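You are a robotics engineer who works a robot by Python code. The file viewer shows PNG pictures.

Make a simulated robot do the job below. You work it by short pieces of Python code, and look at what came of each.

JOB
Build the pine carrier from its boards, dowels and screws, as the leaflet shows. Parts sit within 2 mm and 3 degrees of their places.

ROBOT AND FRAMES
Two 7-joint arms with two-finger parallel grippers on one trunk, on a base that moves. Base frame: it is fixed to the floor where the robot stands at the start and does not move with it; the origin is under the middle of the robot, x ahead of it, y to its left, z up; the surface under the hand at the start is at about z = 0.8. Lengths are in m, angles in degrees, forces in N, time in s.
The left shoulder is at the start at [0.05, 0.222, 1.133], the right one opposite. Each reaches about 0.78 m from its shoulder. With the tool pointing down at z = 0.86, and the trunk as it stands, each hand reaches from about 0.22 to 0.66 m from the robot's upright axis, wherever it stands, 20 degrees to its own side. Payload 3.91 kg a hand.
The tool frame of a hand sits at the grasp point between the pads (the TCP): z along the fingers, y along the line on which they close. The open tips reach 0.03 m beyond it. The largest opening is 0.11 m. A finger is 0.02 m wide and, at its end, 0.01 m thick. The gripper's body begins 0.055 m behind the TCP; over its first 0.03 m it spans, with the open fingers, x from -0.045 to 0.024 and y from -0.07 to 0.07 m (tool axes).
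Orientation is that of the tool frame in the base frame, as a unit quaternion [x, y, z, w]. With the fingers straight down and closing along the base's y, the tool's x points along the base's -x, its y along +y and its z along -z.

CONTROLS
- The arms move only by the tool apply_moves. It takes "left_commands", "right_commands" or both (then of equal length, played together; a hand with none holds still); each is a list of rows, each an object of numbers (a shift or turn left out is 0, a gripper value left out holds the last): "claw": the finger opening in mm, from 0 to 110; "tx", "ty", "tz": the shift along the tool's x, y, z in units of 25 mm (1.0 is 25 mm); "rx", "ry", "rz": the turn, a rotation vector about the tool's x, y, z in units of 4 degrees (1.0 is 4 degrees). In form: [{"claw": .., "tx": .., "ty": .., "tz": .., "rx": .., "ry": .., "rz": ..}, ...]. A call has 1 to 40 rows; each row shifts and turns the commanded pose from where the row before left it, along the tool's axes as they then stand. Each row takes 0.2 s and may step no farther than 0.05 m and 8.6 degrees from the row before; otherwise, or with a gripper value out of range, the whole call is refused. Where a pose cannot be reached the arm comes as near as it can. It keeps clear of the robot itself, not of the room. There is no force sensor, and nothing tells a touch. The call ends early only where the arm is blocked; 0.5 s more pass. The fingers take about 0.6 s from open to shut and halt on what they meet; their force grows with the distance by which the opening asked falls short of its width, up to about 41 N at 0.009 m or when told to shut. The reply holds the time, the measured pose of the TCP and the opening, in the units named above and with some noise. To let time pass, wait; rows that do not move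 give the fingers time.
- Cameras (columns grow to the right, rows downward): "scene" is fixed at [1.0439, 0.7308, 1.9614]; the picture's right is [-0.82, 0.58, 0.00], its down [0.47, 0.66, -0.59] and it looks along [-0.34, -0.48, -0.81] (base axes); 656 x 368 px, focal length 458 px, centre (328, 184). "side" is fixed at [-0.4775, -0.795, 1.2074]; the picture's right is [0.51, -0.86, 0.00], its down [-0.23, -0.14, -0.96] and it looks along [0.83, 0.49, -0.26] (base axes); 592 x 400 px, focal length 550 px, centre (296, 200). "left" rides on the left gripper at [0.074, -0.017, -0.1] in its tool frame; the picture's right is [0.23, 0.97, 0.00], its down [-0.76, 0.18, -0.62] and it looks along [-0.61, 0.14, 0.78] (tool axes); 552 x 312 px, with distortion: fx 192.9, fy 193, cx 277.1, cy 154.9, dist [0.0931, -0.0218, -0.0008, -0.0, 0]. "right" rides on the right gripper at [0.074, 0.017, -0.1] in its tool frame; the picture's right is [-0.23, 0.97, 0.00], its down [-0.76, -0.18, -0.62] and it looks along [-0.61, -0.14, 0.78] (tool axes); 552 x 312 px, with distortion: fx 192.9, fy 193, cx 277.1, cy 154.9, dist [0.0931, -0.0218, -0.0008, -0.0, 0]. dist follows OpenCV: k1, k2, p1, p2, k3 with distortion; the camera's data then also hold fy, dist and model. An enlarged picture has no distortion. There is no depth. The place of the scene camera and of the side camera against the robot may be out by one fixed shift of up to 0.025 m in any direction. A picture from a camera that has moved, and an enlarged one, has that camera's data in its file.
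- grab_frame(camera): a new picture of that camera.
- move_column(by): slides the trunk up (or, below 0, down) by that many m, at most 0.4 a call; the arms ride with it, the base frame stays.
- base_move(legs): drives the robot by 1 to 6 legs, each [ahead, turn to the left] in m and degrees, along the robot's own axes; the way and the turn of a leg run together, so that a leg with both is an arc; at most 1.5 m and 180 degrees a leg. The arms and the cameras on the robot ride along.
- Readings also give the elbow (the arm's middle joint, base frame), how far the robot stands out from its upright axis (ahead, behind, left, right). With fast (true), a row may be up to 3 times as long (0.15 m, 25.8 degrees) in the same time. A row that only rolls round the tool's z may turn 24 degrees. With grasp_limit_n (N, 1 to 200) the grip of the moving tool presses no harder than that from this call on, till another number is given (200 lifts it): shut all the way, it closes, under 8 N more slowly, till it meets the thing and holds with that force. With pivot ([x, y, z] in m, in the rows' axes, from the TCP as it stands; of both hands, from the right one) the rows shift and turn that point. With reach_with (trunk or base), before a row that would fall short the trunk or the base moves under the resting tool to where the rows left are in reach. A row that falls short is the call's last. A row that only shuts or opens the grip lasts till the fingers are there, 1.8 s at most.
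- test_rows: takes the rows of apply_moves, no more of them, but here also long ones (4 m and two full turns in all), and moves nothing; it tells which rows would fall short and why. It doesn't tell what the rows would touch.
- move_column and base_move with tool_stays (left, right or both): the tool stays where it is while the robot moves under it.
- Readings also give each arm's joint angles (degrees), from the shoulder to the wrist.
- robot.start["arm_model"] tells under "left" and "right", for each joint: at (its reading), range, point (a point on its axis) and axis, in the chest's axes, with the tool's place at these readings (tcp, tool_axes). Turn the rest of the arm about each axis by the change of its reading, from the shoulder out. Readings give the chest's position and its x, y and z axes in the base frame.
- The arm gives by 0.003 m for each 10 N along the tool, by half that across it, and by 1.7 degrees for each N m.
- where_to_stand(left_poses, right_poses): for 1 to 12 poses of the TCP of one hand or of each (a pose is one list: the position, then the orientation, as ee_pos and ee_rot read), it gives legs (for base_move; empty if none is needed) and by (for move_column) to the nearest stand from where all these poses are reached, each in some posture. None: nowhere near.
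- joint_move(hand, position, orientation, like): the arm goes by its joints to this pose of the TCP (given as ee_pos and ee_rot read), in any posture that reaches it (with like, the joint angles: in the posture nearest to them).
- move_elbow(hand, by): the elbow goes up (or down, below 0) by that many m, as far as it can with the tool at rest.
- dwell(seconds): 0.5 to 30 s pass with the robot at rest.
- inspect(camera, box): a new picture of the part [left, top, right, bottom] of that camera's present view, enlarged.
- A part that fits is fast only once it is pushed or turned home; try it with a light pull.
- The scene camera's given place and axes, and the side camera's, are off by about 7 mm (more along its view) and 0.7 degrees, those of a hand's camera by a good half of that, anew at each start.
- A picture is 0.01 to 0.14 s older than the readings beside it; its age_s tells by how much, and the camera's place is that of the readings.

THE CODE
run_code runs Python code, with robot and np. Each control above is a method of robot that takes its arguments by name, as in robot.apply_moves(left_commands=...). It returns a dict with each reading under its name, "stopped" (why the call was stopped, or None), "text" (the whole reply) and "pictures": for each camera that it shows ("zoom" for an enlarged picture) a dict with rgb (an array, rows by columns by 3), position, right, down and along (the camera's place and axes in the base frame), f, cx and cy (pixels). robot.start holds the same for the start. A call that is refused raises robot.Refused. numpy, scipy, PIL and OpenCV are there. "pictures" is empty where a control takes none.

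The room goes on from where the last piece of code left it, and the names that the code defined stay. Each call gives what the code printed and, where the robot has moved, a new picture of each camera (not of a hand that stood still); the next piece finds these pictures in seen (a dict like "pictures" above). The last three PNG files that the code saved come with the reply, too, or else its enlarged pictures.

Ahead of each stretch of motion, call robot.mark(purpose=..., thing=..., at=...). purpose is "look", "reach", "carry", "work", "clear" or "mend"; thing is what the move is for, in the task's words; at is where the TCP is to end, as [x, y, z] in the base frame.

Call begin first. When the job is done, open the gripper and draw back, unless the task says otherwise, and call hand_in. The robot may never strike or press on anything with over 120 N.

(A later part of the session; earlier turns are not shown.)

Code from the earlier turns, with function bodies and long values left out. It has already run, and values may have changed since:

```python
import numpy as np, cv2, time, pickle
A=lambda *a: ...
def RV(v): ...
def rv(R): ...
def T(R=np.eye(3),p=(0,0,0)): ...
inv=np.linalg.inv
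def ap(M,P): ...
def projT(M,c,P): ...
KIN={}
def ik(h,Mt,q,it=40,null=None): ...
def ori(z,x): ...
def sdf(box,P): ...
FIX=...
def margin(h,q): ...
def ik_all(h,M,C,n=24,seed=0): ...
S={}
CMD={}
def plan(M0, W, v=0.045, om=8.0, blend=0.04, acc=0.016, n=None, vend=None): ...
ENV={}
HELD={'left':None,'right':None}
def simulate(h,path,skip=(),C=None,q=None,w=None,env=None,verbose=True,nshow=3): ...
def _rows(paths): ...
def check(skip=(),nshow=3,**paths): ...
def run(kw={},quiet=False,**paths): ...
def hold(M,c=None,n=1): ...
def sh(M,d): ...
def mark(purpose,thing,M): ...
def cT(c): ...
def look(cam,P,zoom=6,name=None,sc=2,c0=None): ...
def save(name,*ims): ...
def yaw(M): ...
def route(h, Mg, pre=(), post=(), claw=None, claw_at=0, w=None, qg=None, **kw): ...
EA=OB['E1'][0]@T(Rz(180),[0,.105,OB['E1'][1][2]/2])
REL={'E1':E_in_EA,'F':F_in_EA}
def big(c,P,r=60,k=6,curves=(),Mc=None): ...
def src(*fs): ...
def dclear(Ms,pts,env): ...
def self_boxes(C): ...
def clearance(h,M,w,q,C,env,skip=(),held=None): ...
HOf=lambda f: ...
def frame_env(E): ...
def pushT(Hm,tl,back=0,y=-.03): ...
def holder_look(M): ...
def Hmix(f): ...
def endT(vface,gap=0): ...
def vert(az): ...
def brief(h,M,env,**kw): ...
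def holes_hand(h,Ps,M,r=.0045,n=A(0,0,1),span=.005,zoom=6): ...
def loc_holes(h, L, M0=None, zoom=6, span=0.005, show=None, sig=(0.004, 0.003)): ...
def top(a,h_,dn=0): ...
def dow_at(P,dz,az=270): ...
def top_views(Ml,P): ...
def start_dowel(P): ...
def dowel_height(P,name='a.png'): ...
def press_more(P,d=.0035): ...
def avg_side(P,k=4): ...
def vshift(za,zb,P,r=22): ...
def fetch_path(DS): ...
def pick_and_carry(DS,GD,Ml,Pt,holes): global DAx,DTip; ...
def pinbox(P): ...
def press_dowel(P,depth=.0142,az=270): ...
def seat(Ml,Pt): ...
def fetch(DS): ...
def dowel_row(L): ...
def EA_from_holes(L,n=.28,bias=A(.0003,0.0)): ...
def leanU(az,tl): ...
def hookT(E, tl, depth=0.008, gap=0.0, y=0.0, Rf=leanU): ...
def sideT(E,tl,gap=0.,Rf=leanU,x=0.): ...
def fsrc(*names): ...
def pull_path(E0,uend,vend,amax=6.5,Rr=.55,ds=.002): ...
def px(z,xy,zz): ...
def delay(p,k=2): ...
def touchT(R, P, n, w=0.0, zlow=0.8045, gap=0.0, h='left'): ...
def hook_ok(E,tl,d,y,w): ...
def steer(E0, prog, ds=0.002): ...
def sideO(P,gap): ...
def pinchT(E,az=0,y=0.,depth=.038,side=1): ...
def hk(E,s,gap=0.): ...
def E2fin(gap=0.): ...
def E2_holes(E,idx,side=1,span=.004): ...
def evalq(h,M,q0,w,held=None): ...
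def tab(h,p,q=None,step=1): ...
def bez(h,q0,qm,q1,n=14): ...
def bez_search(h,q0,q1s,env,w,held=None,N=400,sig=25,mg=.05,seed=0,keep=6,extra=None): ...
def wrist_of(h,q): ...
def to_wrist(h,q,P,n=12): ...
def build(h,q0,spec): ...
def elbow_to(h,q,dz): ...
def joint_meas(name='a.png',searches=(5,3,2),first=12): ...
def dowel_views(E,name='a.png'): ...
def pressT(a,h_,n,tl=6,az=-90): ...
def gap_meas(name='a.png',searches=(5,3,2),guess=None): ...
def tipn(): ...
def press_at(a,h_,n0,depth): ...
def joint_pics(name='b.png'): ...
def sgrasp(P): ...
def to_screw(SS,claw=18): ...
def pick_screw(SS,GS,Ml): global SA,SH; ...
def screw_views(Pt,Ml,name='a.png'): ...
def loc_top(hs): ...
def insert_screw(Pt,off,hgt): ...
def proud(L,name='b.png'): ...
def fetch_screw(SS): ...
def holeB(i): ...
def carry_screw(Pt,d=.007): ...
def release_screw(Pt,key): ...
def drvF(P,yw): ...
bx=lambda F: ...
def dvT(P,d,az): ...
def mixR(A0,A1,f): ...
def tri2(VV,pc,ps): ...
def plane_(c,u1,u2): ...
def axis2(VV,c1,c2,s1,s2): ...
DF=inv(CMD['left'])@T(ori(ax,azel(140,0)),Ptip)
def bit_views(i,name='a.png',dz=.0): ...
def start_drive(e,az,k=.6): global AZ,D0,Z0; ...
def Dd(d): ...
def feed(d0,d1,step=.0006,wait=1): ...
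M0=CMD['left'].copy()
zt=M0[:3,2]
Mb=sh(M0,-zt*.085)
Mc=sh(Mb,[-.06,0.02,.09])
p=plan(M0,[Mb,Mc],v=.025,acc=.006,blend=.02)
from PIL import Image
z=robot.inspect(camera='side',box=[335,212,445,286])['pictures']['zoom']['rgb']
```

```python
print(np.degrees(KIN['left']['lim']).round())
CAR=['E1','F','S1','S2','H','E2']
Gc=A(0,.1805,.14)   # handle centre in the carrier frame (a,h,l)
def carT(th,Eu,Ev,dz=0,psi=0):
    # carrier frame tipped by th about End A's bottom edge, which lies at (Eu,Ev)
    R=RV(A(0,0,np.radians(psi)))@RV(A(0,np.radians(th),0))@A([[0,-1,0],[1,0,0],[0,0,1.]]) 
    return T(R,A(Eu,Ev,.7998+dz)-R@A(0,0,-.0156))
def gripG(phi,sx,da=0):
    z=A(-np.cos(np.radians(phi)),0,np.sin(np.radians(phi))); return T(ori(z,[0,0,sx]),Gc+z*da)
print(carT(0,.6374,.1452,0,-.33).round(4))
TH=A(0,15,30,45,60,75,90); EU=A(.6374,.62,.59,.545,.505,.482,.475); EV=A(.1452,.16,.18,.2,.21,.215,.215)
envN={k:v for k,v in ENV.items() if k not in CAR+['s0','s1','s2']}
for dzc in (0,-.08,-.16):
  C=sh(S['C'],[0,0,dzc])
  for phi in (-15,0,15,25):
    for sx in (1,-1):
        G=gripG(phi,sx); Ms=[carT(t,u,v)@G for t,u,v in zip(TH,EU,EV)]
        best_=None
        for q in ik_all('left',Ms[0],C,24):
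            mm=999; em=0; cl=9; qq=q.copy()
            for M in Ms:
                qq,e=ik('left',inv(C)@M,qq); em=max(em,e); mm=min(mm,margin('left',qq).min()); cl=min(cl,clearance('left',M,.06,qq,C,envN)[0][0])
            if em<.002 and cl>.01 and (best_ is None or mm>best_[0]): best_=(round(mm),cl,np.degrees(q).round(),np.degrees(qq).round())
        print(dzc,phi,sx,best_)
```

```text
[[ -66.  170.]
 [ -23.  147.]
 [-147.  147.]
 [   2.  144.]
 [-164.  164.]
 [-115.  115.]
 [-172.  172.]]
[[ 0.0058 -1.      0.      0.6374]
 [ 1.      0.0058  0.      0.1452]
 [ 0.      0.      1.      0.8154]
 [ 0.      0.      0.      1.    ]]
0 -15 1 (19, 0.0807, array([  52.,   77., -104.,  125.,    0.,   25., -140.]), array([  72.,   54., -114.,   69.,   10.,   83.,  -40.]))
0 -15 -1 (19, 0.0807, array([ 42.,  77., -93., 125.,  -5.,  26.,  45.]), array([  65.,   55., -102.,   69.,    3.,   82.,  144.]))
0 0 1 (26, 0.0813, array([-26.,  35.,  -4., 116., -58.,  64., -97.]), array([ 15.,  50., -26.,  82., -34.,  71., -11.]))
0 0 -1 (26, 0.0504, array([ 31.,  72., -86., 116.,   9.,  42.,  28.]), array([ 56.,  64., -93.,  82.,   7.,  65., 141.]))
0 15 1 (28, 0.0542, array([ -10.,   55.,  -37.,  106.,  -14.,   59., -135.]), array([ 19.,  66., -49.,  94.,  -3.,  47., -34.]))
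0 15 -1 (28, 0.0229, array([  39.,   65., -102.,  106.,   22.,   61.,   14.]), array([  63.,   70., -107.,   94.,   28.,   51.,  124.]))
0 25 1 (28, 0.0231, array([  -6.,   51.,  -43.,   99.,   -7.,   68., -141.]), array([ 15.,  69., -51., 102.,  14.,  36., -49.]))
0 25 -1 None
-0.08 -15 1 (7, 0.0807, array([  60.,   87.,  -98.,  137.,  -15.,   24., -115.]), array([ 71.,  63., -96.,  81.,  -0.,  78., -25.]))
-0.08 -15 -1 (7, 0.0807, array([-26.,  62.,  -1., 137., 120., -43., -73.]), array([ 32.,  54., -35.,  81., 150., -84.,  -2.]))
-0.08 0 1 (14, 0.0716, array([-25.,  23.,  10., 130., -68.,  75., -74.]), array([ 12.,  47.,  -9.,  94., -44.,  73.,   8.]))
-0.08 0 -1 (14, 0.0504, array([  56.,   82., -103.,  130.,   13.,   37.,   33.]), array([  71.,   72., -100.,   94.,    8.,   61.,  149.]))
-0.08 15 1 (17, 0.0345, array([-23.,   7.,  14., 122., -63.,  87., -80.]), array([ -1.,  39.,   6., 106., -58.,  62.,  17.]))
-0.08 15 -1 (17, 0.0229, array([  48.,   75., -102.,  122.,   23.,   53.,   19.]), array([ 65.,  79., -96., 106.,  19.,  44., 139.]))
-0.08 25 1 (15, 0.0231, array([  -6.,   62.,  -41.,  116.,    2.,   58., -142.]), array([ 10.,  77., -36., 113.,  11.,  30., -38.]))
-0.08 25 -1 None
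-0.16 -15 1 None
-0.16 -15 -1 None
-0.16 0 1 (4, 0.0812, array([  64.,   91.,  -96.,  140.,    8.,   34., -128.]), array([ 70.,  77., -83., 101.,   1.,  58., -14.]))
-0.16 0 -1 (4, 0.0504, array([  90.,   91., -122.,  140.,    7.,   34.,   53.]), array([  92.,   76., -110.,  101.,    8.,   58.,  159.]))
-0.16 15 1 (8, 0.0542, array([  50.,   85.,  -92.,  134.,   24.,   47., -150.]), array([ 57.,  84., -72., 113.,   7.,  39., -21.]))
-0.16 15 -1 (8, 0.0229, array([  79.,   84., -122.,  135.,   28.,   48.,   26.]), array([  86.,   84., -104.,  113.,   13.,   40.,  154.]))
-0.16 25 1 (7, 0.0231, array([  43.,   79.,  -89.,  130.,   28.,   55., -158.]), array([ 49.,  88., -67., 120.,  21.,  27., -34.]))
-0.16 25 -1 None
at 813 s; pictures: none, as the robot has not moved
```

```python
GG=gripG(0,1); E0=carT(0,.6374,.1452,0,-.33); MG=E0@GG; MP=sh(MG,-MG[:3,2]*.135)
print(MG.round(3),MP[:3,3])
M0=CMD['left'].copy(); Mb=sh(M0,-M0[:3,2]*.085)
W=route('left',MP,pre=[Mb],w=.085,qg=[45,72,-95,118,5,40,-145],mg=.05)
W[2]=(W[2],85)
p=plan(M0,W,v=.035,om=6,blend=.02,acc=.006,vend=.005)
Q=tab('left',p,step=2)
pin=plan(MP,[MG],v=.02,acc=.006,vend=.004)
S['leftw']=.064
check(left=p+pin,nshow=8)
```

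```text
[[ 0.    -1.    -0.006  0.457]
 [ 0.     0.006 -1.     0.146]
 [ 1.     0.     0.     0.955]
 [ 0.     0.     0.     1.   ]] [0.4577 0.2812 0.9554]
optpath left costs [1.663] len 0.75 q end [  39.   86.  -98.  103.    8.   69. -152.]
[0.875 0.128 0.988] [ 0.47 -0.03 -0.88] [  94.   15. -120.   50.  -88.   49. -135.] 
[0.861 0.129 1.014] [ 0.47 -0.03 -0.88] [  99.   18. -121.   58.  -89.   51. -130.] 
[0.835 0.131 1.058] [ 0.45 -0.05 -0.89] [ 106.   23. -121.   68.  -88.   55. -126.] 
[0.818 0.137 1.067] [ 0.34 -0.17 -0.92] [ 106.   28. -116.   70.  -79.   57. -129.] 
[0.803 0.148 1.071] [ 0.24 -0.3  -0.92] [ 104.   34. -112.   70.  -70.   59. -131.] 85
[0.793 0.173 1.062] [ 0.17 -0.42 -0.89] [ 100.   40. -109.   70.  -63.   59. -133.] 
[0.782 0.198 1.054] [ 0.11 -0.54 -0.84] [  97.   46. -105.   70.  -55.   60. -134.] 
[0.77  0.222 1.046] [ 0.1  -0.65 -0.75] [  92.   52. -103.   71.  -47.   59. -135.] 
[0.76  0.244 1.039] [ 0.12 -0.75 -0.65] [  88.   58. -100.   73.  -39.   58. -136.] 
[0.752 0.263 1.033] [ 0.19 -0.82 -0.54] [  82.   63.  -97.   75.  -30.   54. -137.] 
[0.746 0.28  1.028] [ 0.28 -0.86 -0.43] [  76.   67.  -94.   77.  -20.   50. -140.] 
[0.742 0.283 1.023] [ 0.36 -0.88 -0.32] [  70.   69.  -91.   80.   -9.   45. -142.] 
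[0.74  0.285 1.019] [ 0.45 -0.87 -0.22] [  63.   71.  -88.   83.    3.   41. -145.] 
[0.737 0.287 1.014] [ 0.54 -0.83 -0.13] [  56.   72.  -83.   86.   16.   37. -150.] 
[0.734 0.29  1.01 ] [ 0.63 -0.77 -0.05] [  48.   73.  -78.   89.   32.   34. -157.] 
[0.718 0.293 1.008] [ 0.56 -0.81 -0.16] [  55.   76.  -85.   91.   19.   34. -140.] 
[0.7   0.297 1.007] [ 0.41 -0.86 -0.29] [  65.   77.  -93.   90.   -0.   40. -118.] 
[0.683 0.3   1.005] [ 0.25 -0.88 -0.41] [  73.   77.  -97.   88.  -14.   49. -102.] 
[0.665 0.304 1.004] [ 0.07 -0.87 -0.5 ] [  77.   75. -100.   85.  -24.   60.  -92.] 
[0.647 0.307 1.003] [-0.12 -0.82 -0.56] [  81.   72. -102.   82.  -30.   71.  -85.] 
[0.63  0.311 1.002] [-0.3  -0.75 -0.59] [  83.   69. -103.   78.  -34.   81.  -81.] 
[0.612 0.315 1.001] [-0.48 -0.65 -0.59] [  85.   65. -105.   75.  -37.   91.  -78.] 
[0.59  0.322 0.994] [-0.54 -0.64 -0.55] [  83.   66. -106.   76.  -36.   94.  -83.] 
[0.573 0.332 0.983] [-0.48 -0.74 -0.48] [  78.   71. -105.   79.  -31.   91.  -96.] 
[0.555 0.342 0.973] [-0.42 -0.82 -0.38] [  72.   75. -104.   79.  -25.   89. -110.] 
[0.537 0.351 0.963] [-0.37 -0.89 -0.27] [  66.   77. -104.   78.  -18.   90. -126.] 
[0.519 0.361 0.952] [-0.34 -0.93 -0.14] [  59.   76. -105.   75.  -10.   94. -142.] 
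[0.496 0.342 0.937] [-0.24 -0.95 -0.19] [  56.   81. -105.   85.   -9.   82. -149.] 
[0.476 0.308 0.923] [-0.11 -0.93 -0.35] [  56.   88. -106.  102.  -13.   60. -148.] 
[0.455 0.274 0.908] [ 0.02 -0.87 -0.49] [  54.   92. -108.  116.  -17.   37. -147.] 
[0.435 0.24  0.893] [ 0.16 -0.77 -0.62] [  50.   91. -110.  129.  -25.   11. -142.] 
[0.43  0.226 0.885] [ 0.22 -0.73 -0.65] [  55.   88. -118.  132.  -28.   -0. -129.] 
[0.437 0.234 0.888] [ 0.13 -0.83 -0.54] [  32.   88.  -93.  124.   -8.   17. -147.] 
[0.441 0.24  0.89 ] [ 0.01 -0.92 -0.4 ] [  33.   85.  -92.  114.   -7.   36. -147.] 
[0.441 0.243 0.897] [-0.12 -0.96 -0.24] [  33.   80.  -92.  106.   -7.   52. -145.] 
[0.445 0.261 0.931] [-0.12 -0.99 -0.09] [  33.   83.  -91.  104.   -1.   63. -148.] 
[0.454 0.275 0.948] [-0.04 -1.   -0.03] [  32.   85.  -90.  103.    5.   67. -150.] 
[0.458 0.281 0.955] [-0.01 -1.    0.  ] [  32.   86.  -90.  103.    8.   68. -151.] 
left 85 rows; ik err 0.0 mm; limit margin (12, 4, 62); q end [  33.   72.  -89.  116.   10.   42. -153.] clear [(6, 'tip', 'driver', 0), (14, 'tip', 'H', 80), (14, 'finger', 'yellow', 0), (21, 'tip', 'S2', 34), (24, 'tip', 'yellow', 3), (26, 'body', 'S2', 81), (33, 'finger', 'S2', 31), (36, 'tip', 'F', 33)]
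arm gap (0.246, 'wrist', 'cam', 4)
test_rows: every row is in reach (first 40 of 85)
at 813 s; pictures: scene, side
```

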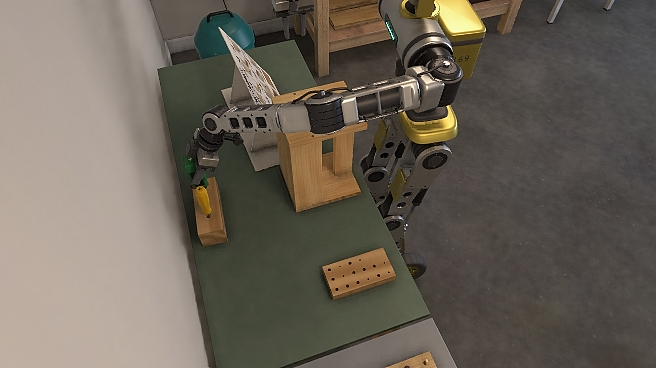

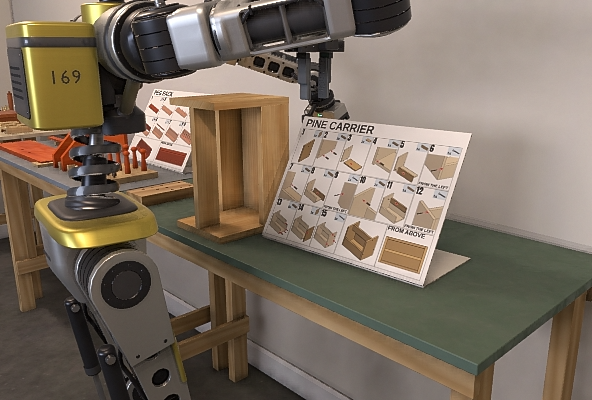

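```python
MP=sh(MG,-MG[:3,2]*.125)
print('turn',np.degrees(np.linalg.norm(rv(Mb[:3,:3].T@MP[:3,:3]))))
def way(pts): return [T(mixR(Mb,MP,f),A(p_)) for f,p_ in pts]
W=[Mb]+way([(.12,(.81,.17,1.095)),(.42,(.73,.30,1.09)),(.72,(.60,.35,1.04)),(.95,(.485,.335,.975))])+[sh(MP,-MP[:3,2]*.03),MP]
W[2]=(W[2],85)
p=plan(M0,W,v=.035,om=6,blend=.04,acc=.006,vend=.005)
Q=tab('left',p,step=2)
pin=plan(MP,[MG],v=.02,acc=.006,vend=.004)
check(left=p+pin,nshow=10)
```

```text
turn 138.37903888949393
[0.875 0.128 0.988] [ 0.47 -0.03 -0.88] [  94.   15. -120.   50.  -88.   49. -135.] 
[0.861 0.129 1.014] [ 0.47 -0.03 -0.88] [  99.   18. -121.   58.  -89.   51. -130.] 
[0.836 0.136 1.059] [ 0.44 -0.04 -0.9 ] [ 106.   24. -120.   68.  -87.   55. -127.] 
[0.813 0.165 1.088] [ 0.32 -0.13 -0.94] [ 109.   31. -116.   71.  -77.   61. -130.] 
[0.792 0.2   1.094] [ 0.21 -0.23 -0.95] [ 109.   39. -114.   73.  -69.   66. -131.] 
[0.769 0.237 1.092] [ 0.1  -0.34 -0.94] [ 108.   47. -112.   74.  -62.   70. -133.] 
[0.746 0.273 1.091] [ 0.01 -0.45 -0.89] [ 106.   54. -110.   73.  -54.   74. -134.] 
[0.719 0.303 1.086] [-0.07 -0.57 -0.82] [ 104.   60. -110.   74.  -47.   78. -134.] 
[0.683 0.318 1.072] [-0.12 -0.67 -0.73] [ 101.   67. -110.   78.  -40.   79. -132.] 
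[0.646 0.332 1.058] [-0.15 -0.77 -0.62] [  98.   74. -111.   82.  -33.   79. -131.] 
[0.609 0.345 1.043] [-0.16 -0.86 -0.49] [  93.   81. -112.   85.  -25.   80. -131.] 
[0.569 0.346 1.022] [-0.15 -0.92 -0.35] [  88.   86. -115.   90.  -17.   78. -134.] 
[0.526 0.34  0.998] [-0.11 -0.97 -0.21] [  82.   89. -120.   94.   -8.   76. -138.] 
[0.487 0.329 0.975] [-0.05 -0.99 -0.08] [  76.   89. -127.   97.    2.   75. -146.] 
[0.462 0.299 0.959] [-0.01 -1.   -0.01] [  71.   86. -131.  101.    9.   72. -153.] 
[0.458 0.276 0.955] [-0.01 -1.   -0.  ] [  70.   84. -131.  104.   12.   68. -155.] 
left 42 rows; ik err 0.0 mm; limit margin (4, 7, 41); q end [  65.   69. -126.  116.   27.   46. -168.] clear [(6, 'tip', 'driver', 3), (14, 'tip', 'H', 37), (14, 'finger', 'yellow', 0), (24, 'tip', 'yellow', 3), (26, 'body', 'S2', 37), (36, 'finger', 'S2', 34), (41, 'cam', 'E2', 41), (44, 'tip', 'S2', 32), (47, 'fore', 'E2', 0), (57, 'cam', 'F', 4)]
arm gap (0.25, 'wrist', 'cam', 4)
test_rows: every row is in reach (first 40 of 42)
at 813 s; pictures: scene, side
```

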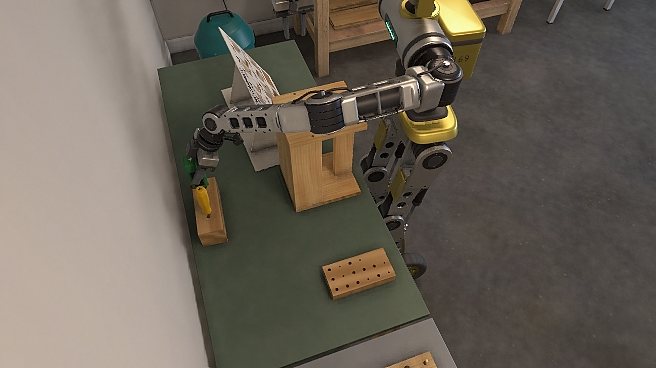

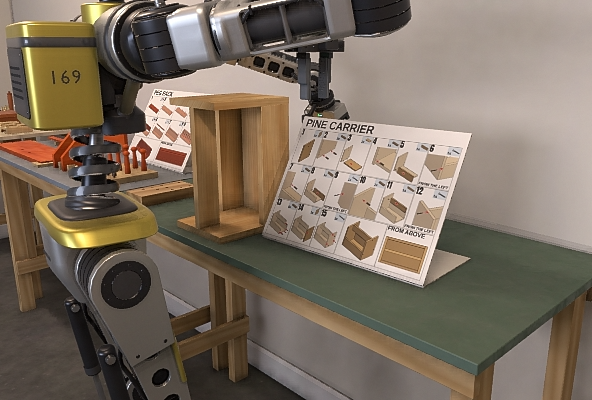

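```python
Mb=sh(M0,-M0[:3,2]*.12)
W=[Mb]+way([(.14,(.795,.19,1.11)),(.42,(.725,.305,1.095)),(.72,(.60,.35,1.04)),(.95,(.485,.335,.975))])+[sh(MP,-MP[:3,2]*.03),MP]
W[3]=(W[3],85)
p=plan(M0,W,v=.035,om=6,blend=.03,acc=.006,vend=.005)
print([(m[:3,3].round(3),c) for m,c in p[:9]])
Qs,L=simulate('left',p,w=.064,nshow=6)
assert L[0][0]>.004
mark('clear','driver',Mb)
r=run(left=hold(M0,64,1))
print(S['leftw'])
assert S['leftw']>.06
mark('reach','carrier handle',MP)
r=run(left=p+hold(MP,None,1))
z=look('scene',A(.8837,.1456,.92),4,name='a.png')
```

```text
[(array([0.875, 0.128, 0.988]), None), (array([0.869, 0.128, 0.998]), None), (array([0.861, 0.129, 1.014]), None), (array([0.85 , 0.129, 1.034]), None), (array([0.836, 0.13 , 1.06 ]), None), (array([0.819, 0.138, 1.089]), None), (array([0.81 , 0.156, 1.098]), None), (array([0.802, 0.174, 1.104]), None), (array([0.793, 0.192, 1.108]), None)]
left 33 rows; ik err 0.0 mm; limit margin (14, 3, 30); q end [  71.   84. -133.  105.   13.   67. -156.] clear [(6, 'tip', 'driver', 0), (14, 'finger', 'yellow', 0), (24, 'tip', 'yellow', 3), (44, 'tip', 'S2', 32), (47, 'fore', 'E2', 0), (49, 'cam', 'E2', 4)]
left joints allow a turn about the tool's z of : [30.0, -310.0]
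left [0.878  0.1263 0.9822] w 63.8 q [  93.   14. -120.   47.  -87.   49. -136.] err mm [ 0.7 -1.5 -0.3] deg [ 0.2  -0.13  0.09]
chest [0.1772 0.0581 1.2314] head -8.60 t 813.2
0.0638
left joints allow a turn about the tool's z of : [20.0, -330.0]
left [0.4585 0.2711 0.9548] w 85.0 q [  64.   84. -125.  104.   11.   67. -154.] err mm [ 0.9 -0.2 -0.6] deg [ 0.18 -0.03 -0.25]
chest [0.1775 0.0573 1.2315] head -8.60 t 820.3
at 820 s; pictures: scene, left, side, a.png
```

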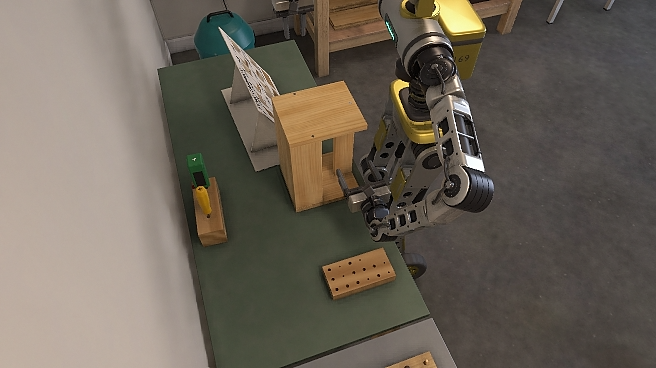

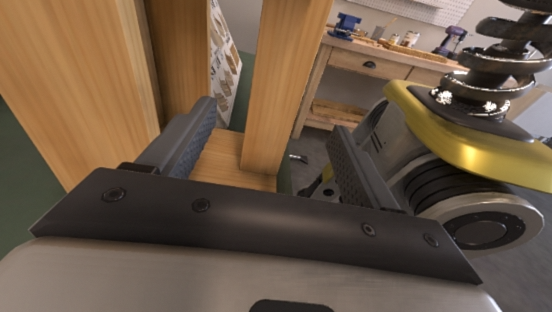

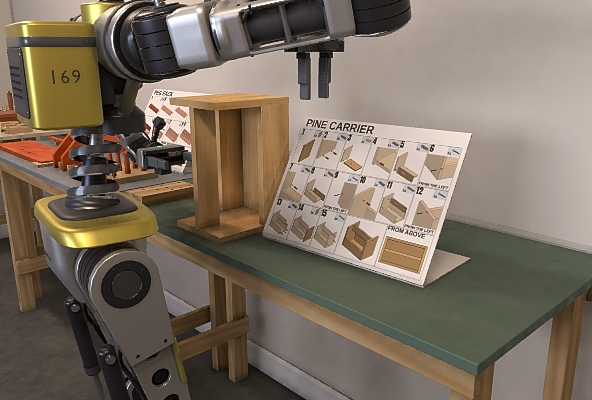

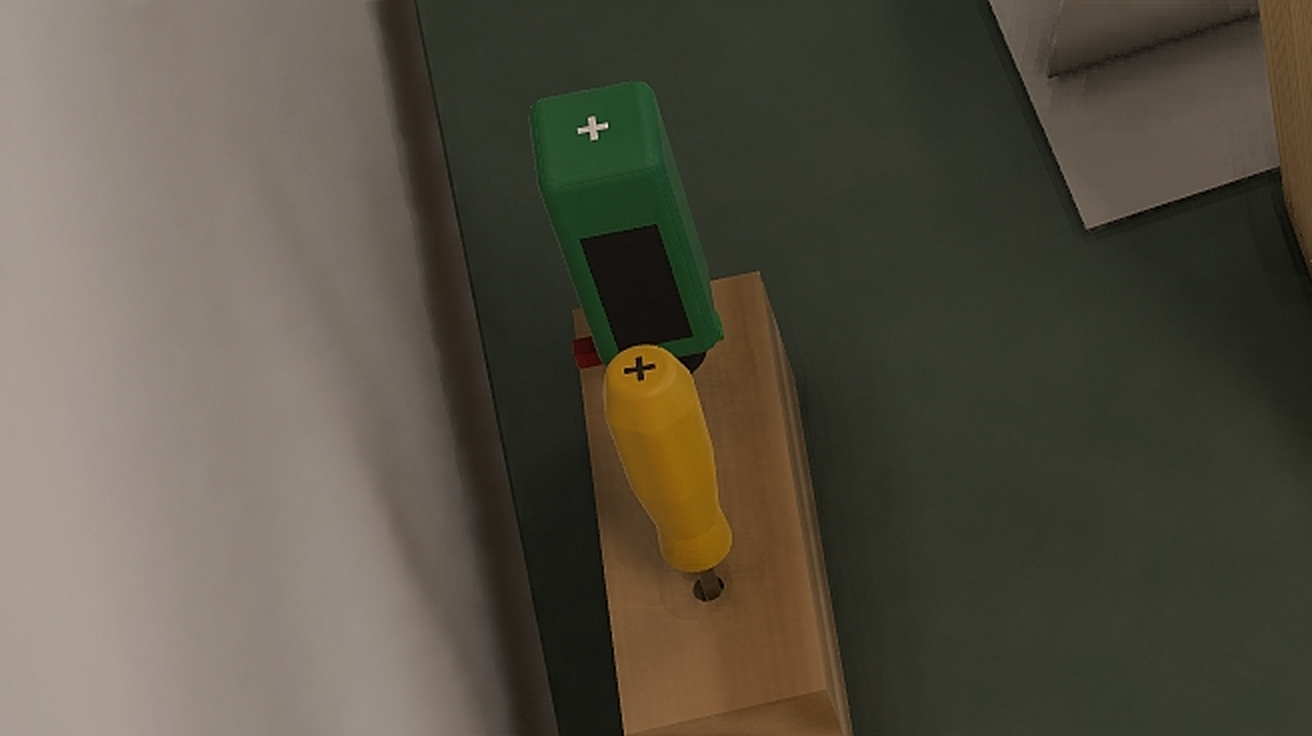

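```python
ims=[]
for i in range(3):
    P=holeB(i); zc=look('scene',P,6); zs=avg_side(P,2)
    ims.append(np.vstack([big(zc,P,40,7,[])[0],big(zs,P,40,7,[])[0]]))
save('a.png',np.hstack(ims))
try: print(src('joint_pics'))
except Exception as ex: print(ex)
# carrier points in its own frame
def boxpts(M,s,n=5):
    g=np.linspace(-.5,.5,n); X=np.array(np.meshgrid(g,g,g)).reshape(3,-1).T; X=X[(np.abs(X)>.49).sum(1)>=2]; return ap(M,X*s)
CP=np.vstack([boxpts(inv(EA)@ENV[k][0],ENV[k][1],7) for k in CAR])
from scipy.interpolate import PchipInterpolator as PC
TH=A(0,15,30,45,60,75,90); EU=A(.6374,.622,.592,.548,.507,.483,.475); EV=A(.1452,.158,.18,.20,.21,.215,.215); DZ=A(0,.008,.010,.010,.010,.009,.006)
def carP(t): return carT(t,PC(TH,EU)(t),PC(TH,EV)(t),PC(TH,DZ)(t),-.33)
ts=np.linspace(0,90,31)
E_=dict(envN); E_.pop('bench'); E_.update(self_boxes(S['C']))
print(dclear([carP(t) for t in ts],CP,E_))
for k in ('sheet','plate','gusset','driver','yellow','holder','torso','chest','waist','block'): print(k,[round(float(sdf(E_[k],ap(carP(t),CP)).min())*1e3) for t in ts[::3]])
pt=plan(MG,[carP(t)@GG for t in ts[1:]],v=.018,om=3.2,blend=.004,acc=.003,vend=.002)
pin=plan(CMD['left'],[MG],v=.02,acc=.006,vend=.004)
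Qs,L=simulate('left',pin+pt,env=envN,w=.085,nshow=5); print(len(pin),len(pt)); print([np.degrees(q).round() for q in Qs[::6]])
R,n=_rows({'left':pin+pt[1::2]}); print(n,robot.test_rows(**R)['text'][:400])
```

```text
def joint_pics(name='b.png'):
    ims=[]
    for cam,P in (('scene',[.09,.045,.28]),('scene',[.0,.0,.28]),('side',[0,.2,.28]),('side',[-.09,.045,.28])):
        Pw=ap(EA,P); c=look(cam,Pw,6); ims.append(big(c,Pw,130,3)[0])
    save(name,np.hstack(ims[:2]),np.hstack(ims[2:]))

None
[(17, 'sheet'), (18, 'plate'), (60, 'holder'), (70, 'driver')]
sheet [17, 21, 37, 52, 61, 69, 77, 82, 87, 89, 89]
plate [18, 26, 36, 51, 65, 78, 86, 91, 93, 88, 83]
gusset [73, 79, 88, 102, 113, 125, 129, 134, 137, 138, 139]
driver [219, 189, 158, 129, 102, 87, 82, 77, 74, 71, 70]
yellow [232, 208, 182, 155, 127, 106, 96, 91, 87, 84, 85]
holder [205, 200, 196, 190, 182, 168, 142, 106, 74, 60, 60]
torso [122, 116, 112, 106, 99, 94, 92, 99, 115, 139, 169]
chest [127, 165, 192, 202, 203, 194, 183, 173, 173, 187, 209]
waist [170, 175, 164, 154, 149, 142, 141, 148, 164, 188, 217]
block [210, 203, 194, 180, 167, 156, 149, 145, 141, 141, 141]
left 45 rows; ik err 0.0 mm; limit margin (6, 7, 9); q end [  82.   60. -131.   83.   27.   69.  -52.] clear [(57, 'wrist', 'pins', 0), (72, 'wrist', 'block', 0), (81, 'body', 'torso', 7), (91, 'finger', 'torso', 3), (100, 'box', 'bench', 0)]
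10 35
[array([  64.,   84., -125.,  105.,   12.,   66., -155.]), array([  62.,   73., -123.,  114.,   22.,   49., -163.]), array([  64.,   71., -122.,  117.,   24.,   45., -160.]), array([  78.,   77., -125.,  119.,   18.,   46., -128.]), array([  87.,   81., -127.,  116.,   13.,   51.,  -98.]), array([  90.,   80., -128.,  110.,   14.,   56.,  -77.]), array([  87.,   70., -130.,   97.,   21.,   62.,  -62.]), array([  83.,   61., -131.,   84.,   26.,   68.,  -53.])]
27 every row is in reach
at 820 s; pictures: scene, side, a.png
```

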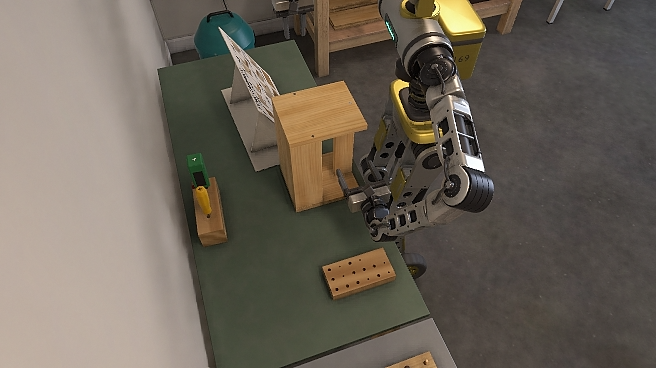

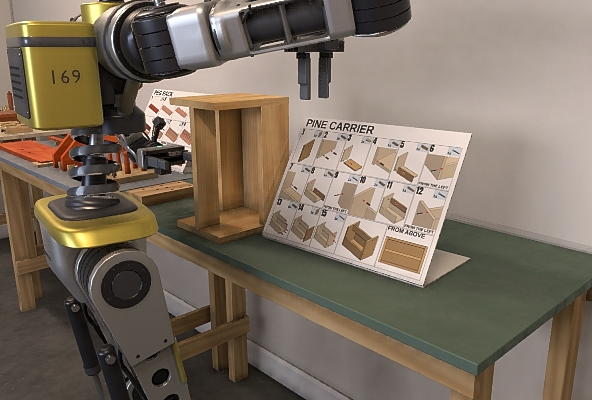

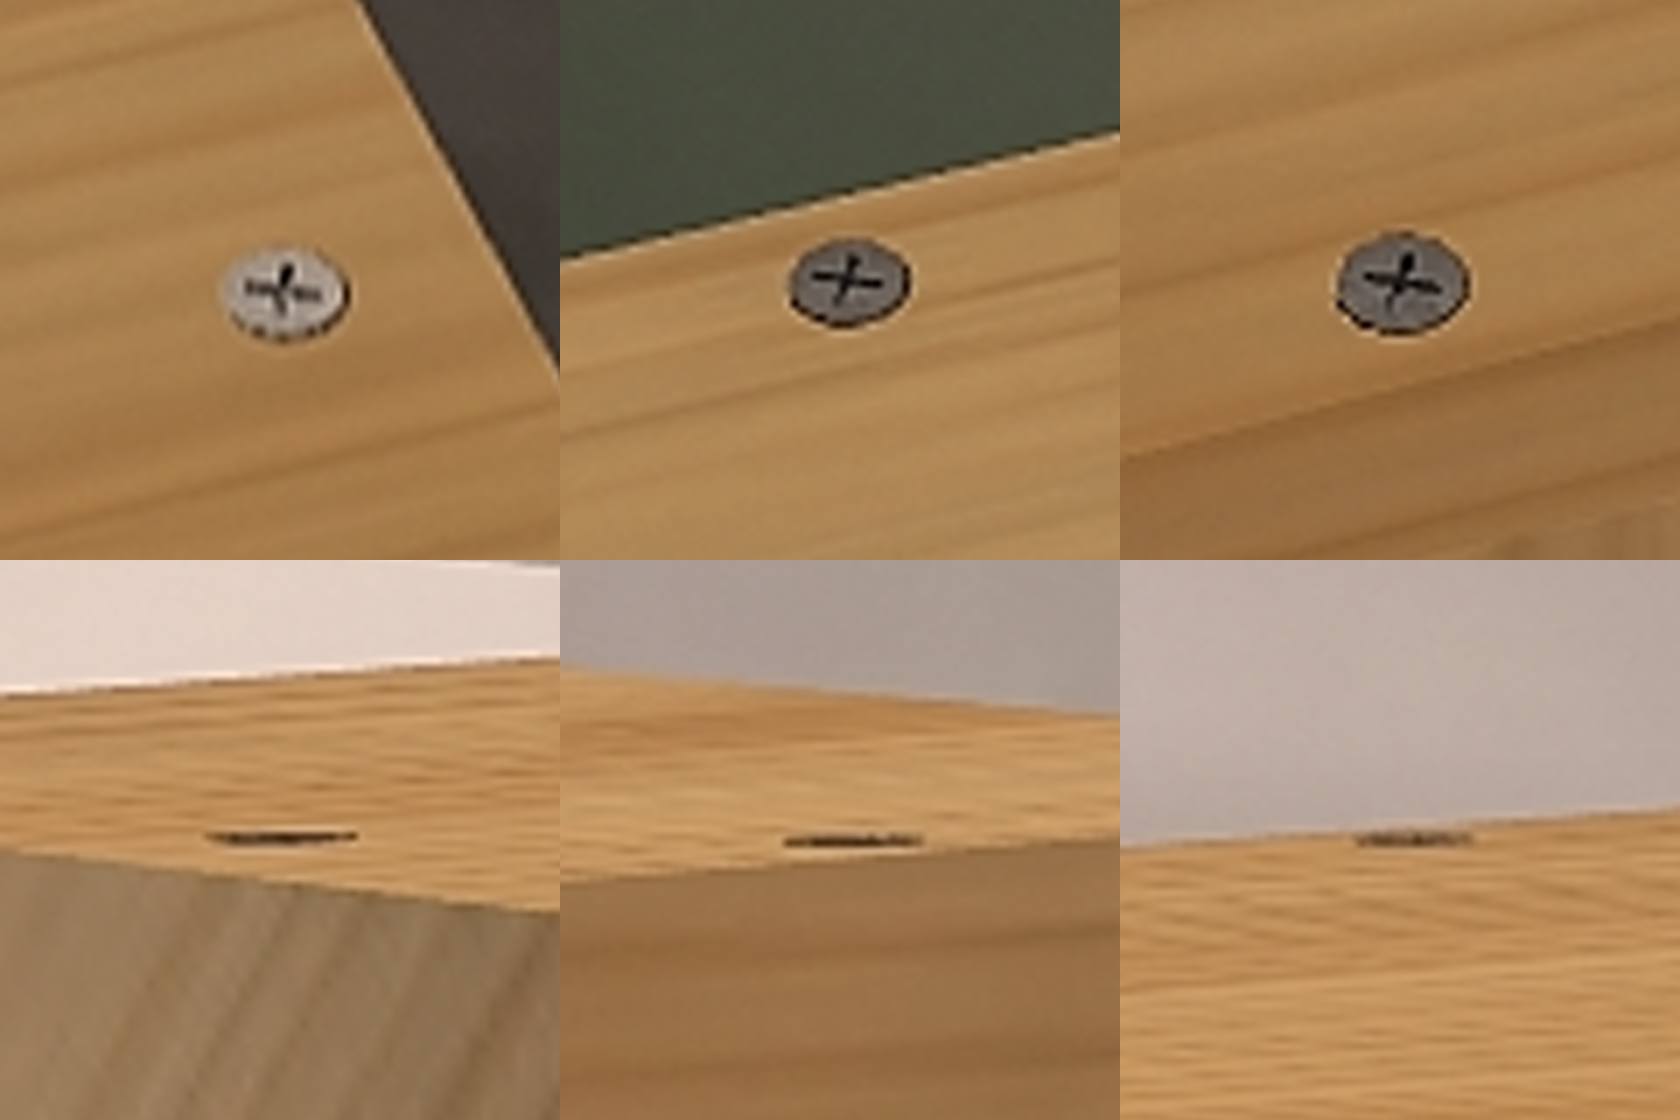

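```python
from PIL import ImageDraw
def draw_pts(z,P,name,sc=2):
    im=Image.fromarray(z['rgb']).resize((z['rgb'].shape[1]*sc,z['rgb'].shape[0]*sc),Image.LANCZOS); d=ImageDraw.Draw(im)
    for u_,v_ in projT(cT(z),z,P): d.ellipse([(u_+.0)*sc-1.5,(v_+.0)*sc-1.5,u_*sc+1.5,v_*sc+1.5],fill=(0,255,255))
    im.save(name)
z=look('left',MG[:3,3],1.6)
draw_pts(z,boxpts(ENV['H'][0],ENV['H'][1],15),'a.png')
joint_pics('b.png')
```

```text
at 820 s; pictures: a.png, b.png
```

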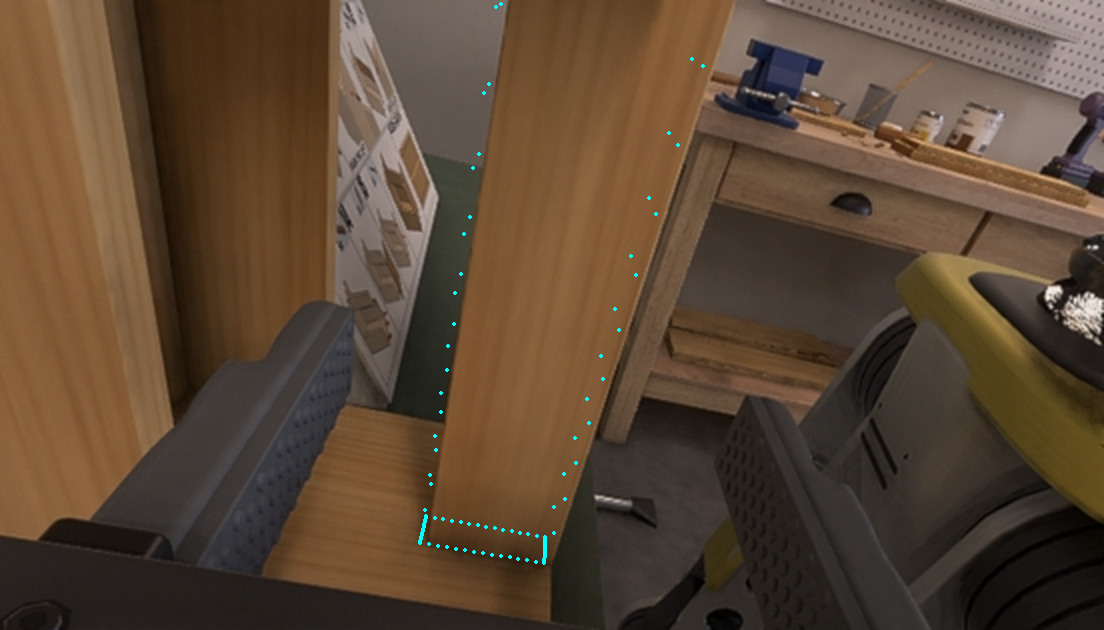

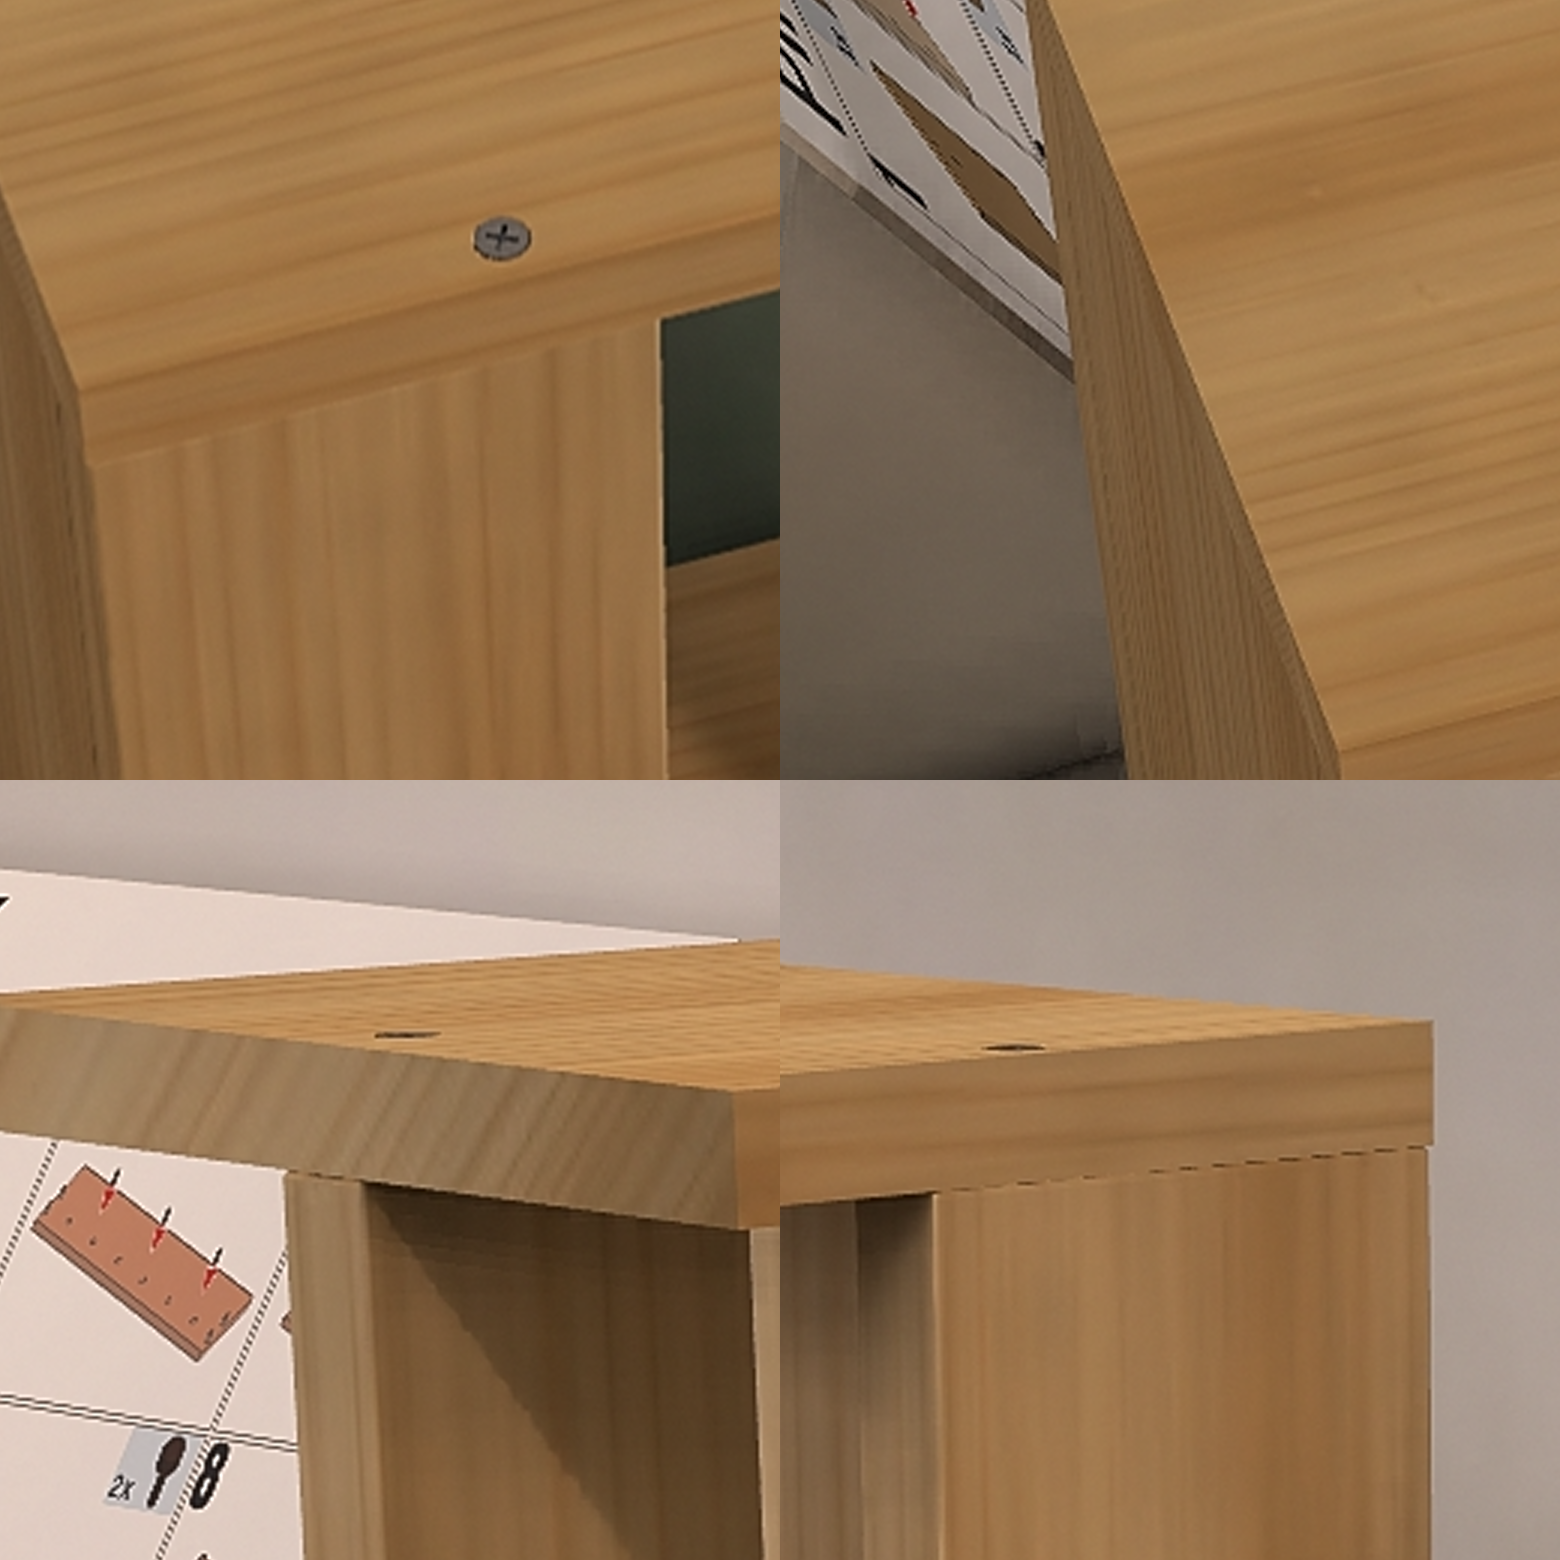

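```python
MG2=sh(MG,[-.0018,0,0]); GG2=inv(E0)@MG2
mark('reach','carrier handle',MG2)
pin=plan(CMD['left'],[MG2],v=.022,acc=.006,vend=.004)
r=run(left=pin+hold(MG2,None,1))
err=np.linalg.norm(S['left'][:3,3]-MG2[:3,3]); print(err)
if err<.004:
    r=robot_close=run(left=hold(MG2,0,1),grasp_limit_n=200)
```

```text
left joints allow a turn about the tool's z of : [10.0, -350.0]
left [0.4557 0.1459 0.9542] w 85.0 q [  57.   71. -116.  116.   21.   44. -163.] err mm [ 0.6 -0.4 -1.2] deg [ 0.19 -0.15 -0.36]
chest [0.1771 0.0575 1.2274] head -8.60 t 822.7
0.001388226062391768
Traceback (most recent call last):
  File "code482", line 7, in <module>
    r=robot_close=run(left=hold(MG2,0,1),grasp_limit_n=200)
                  ~~~^^^^^^^^^^^^^^^^^^^^^^^^^^^^^^^^^^^^^^
TypeError: object of type 'int' has no len()
at 823 s; pictures: scene, left, side
```

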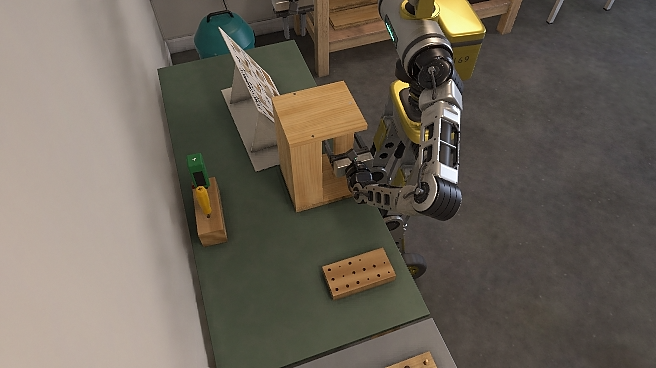

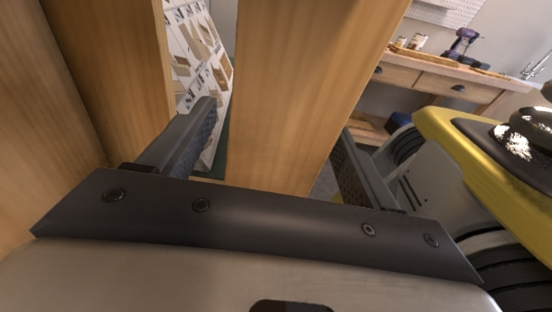

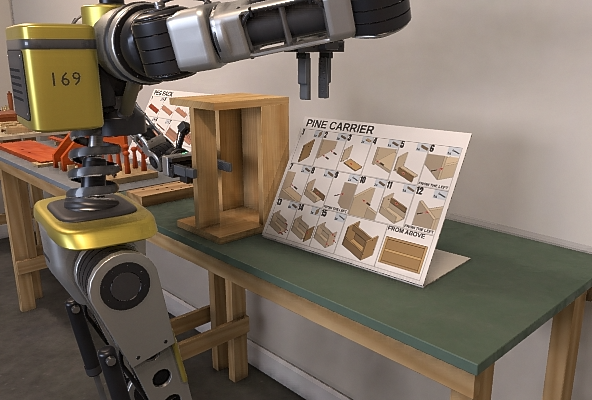

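```python
import glob
r=run(kw={'grasp_limit_n':200},left=hold(MG2,0,1))
z=look('left',MG[:3,3],1.6,name='a.png')
```

```text
left joints allow a turn about the tool's z of : [10.0, -350.0]
left [0.4561 0.1457 0.9533] w 57.7 q [  56.   71. -116.  116.   21.   44. -163.] err mm [ 1.  -0.6 -2.1] deg [ 0.24 -0.08 -0.3 ]
chest [0.1771 0.0573 1.2274] head -8.60 t 823.7
at 824 s; pictures: scene, left, side, a.png
```

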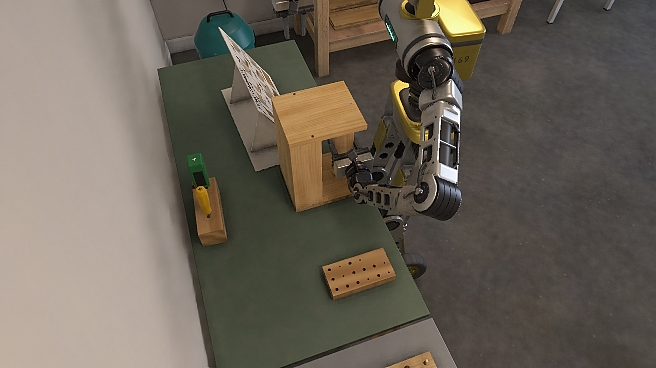

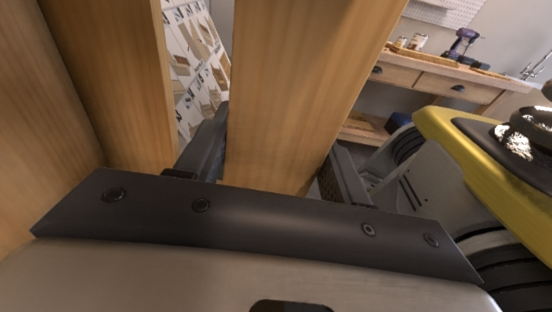

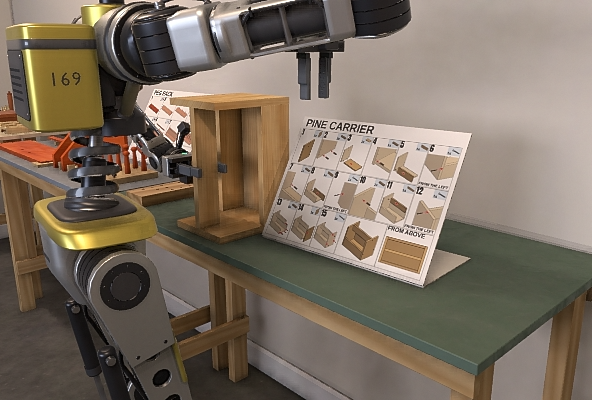

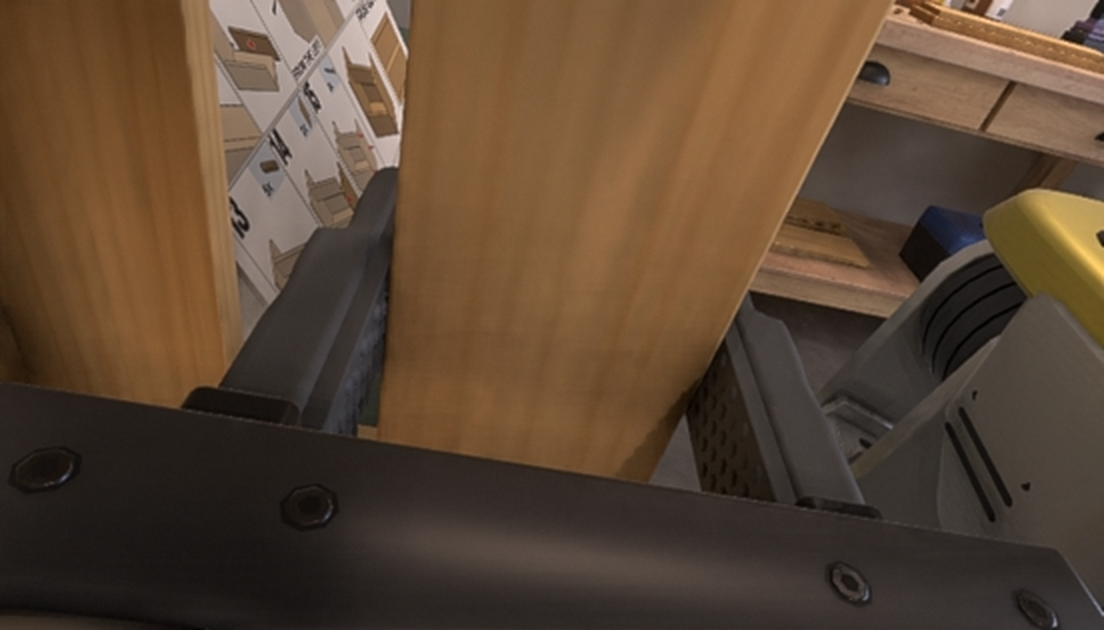

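```python
TH=A(0,15,30,45,60,75,90); EU=A(.6374,.626,.594,.548,.507,.483,.475); EV=A(.1452,.156,.18,.20,.21,.215,.215); DZ=A(0,.010,.014,.014,.014,.012,.008)
Mfin=carT(90,.475,.215,-.002,-.33)@GG2
mark('carry','carrier',Mfin)
pt=plan(CMD['left'],[carP(t)@GG2 for t in np.linspace(0,33,12)[1:]],v=.018,om=3.2,blend=.004,acc=.003,vend=.004)
r=run(left=pt)
Ec=S['left']@inv(GG2); print('edge',ap(Ec,[0,0,-.0156]))
z=look('left',S['left'][:3,3],1.6,name='a.png')
z=look('side',ap(Ec,[0,.1,.14]),2); draw_pts(z,ap(Ec,CP),'b.png')
z=look('scene',ap(Ec,[0,.1,.14]),2.4); draw_pts(z,ap(Ec,CP),'c.png')
```

```text
left joints allow a turn about the tool's z of : [70.0, -280.0]
left [0.5192 0.1842 1.0428] w 58.2 q [  76.   82. -115.  118.   11.   49. -103.] err mm [ 1.5 -0.6 -0.8] deg [-0.14 -0.51 -0.35]
chest [0.1769 0.0582 1.2278] head -8.60 t 827.2
edge [0.5893 0.1828 0.8136]
at 827 s; pictures: scene, left, side, a.png, b.png, c.png
```

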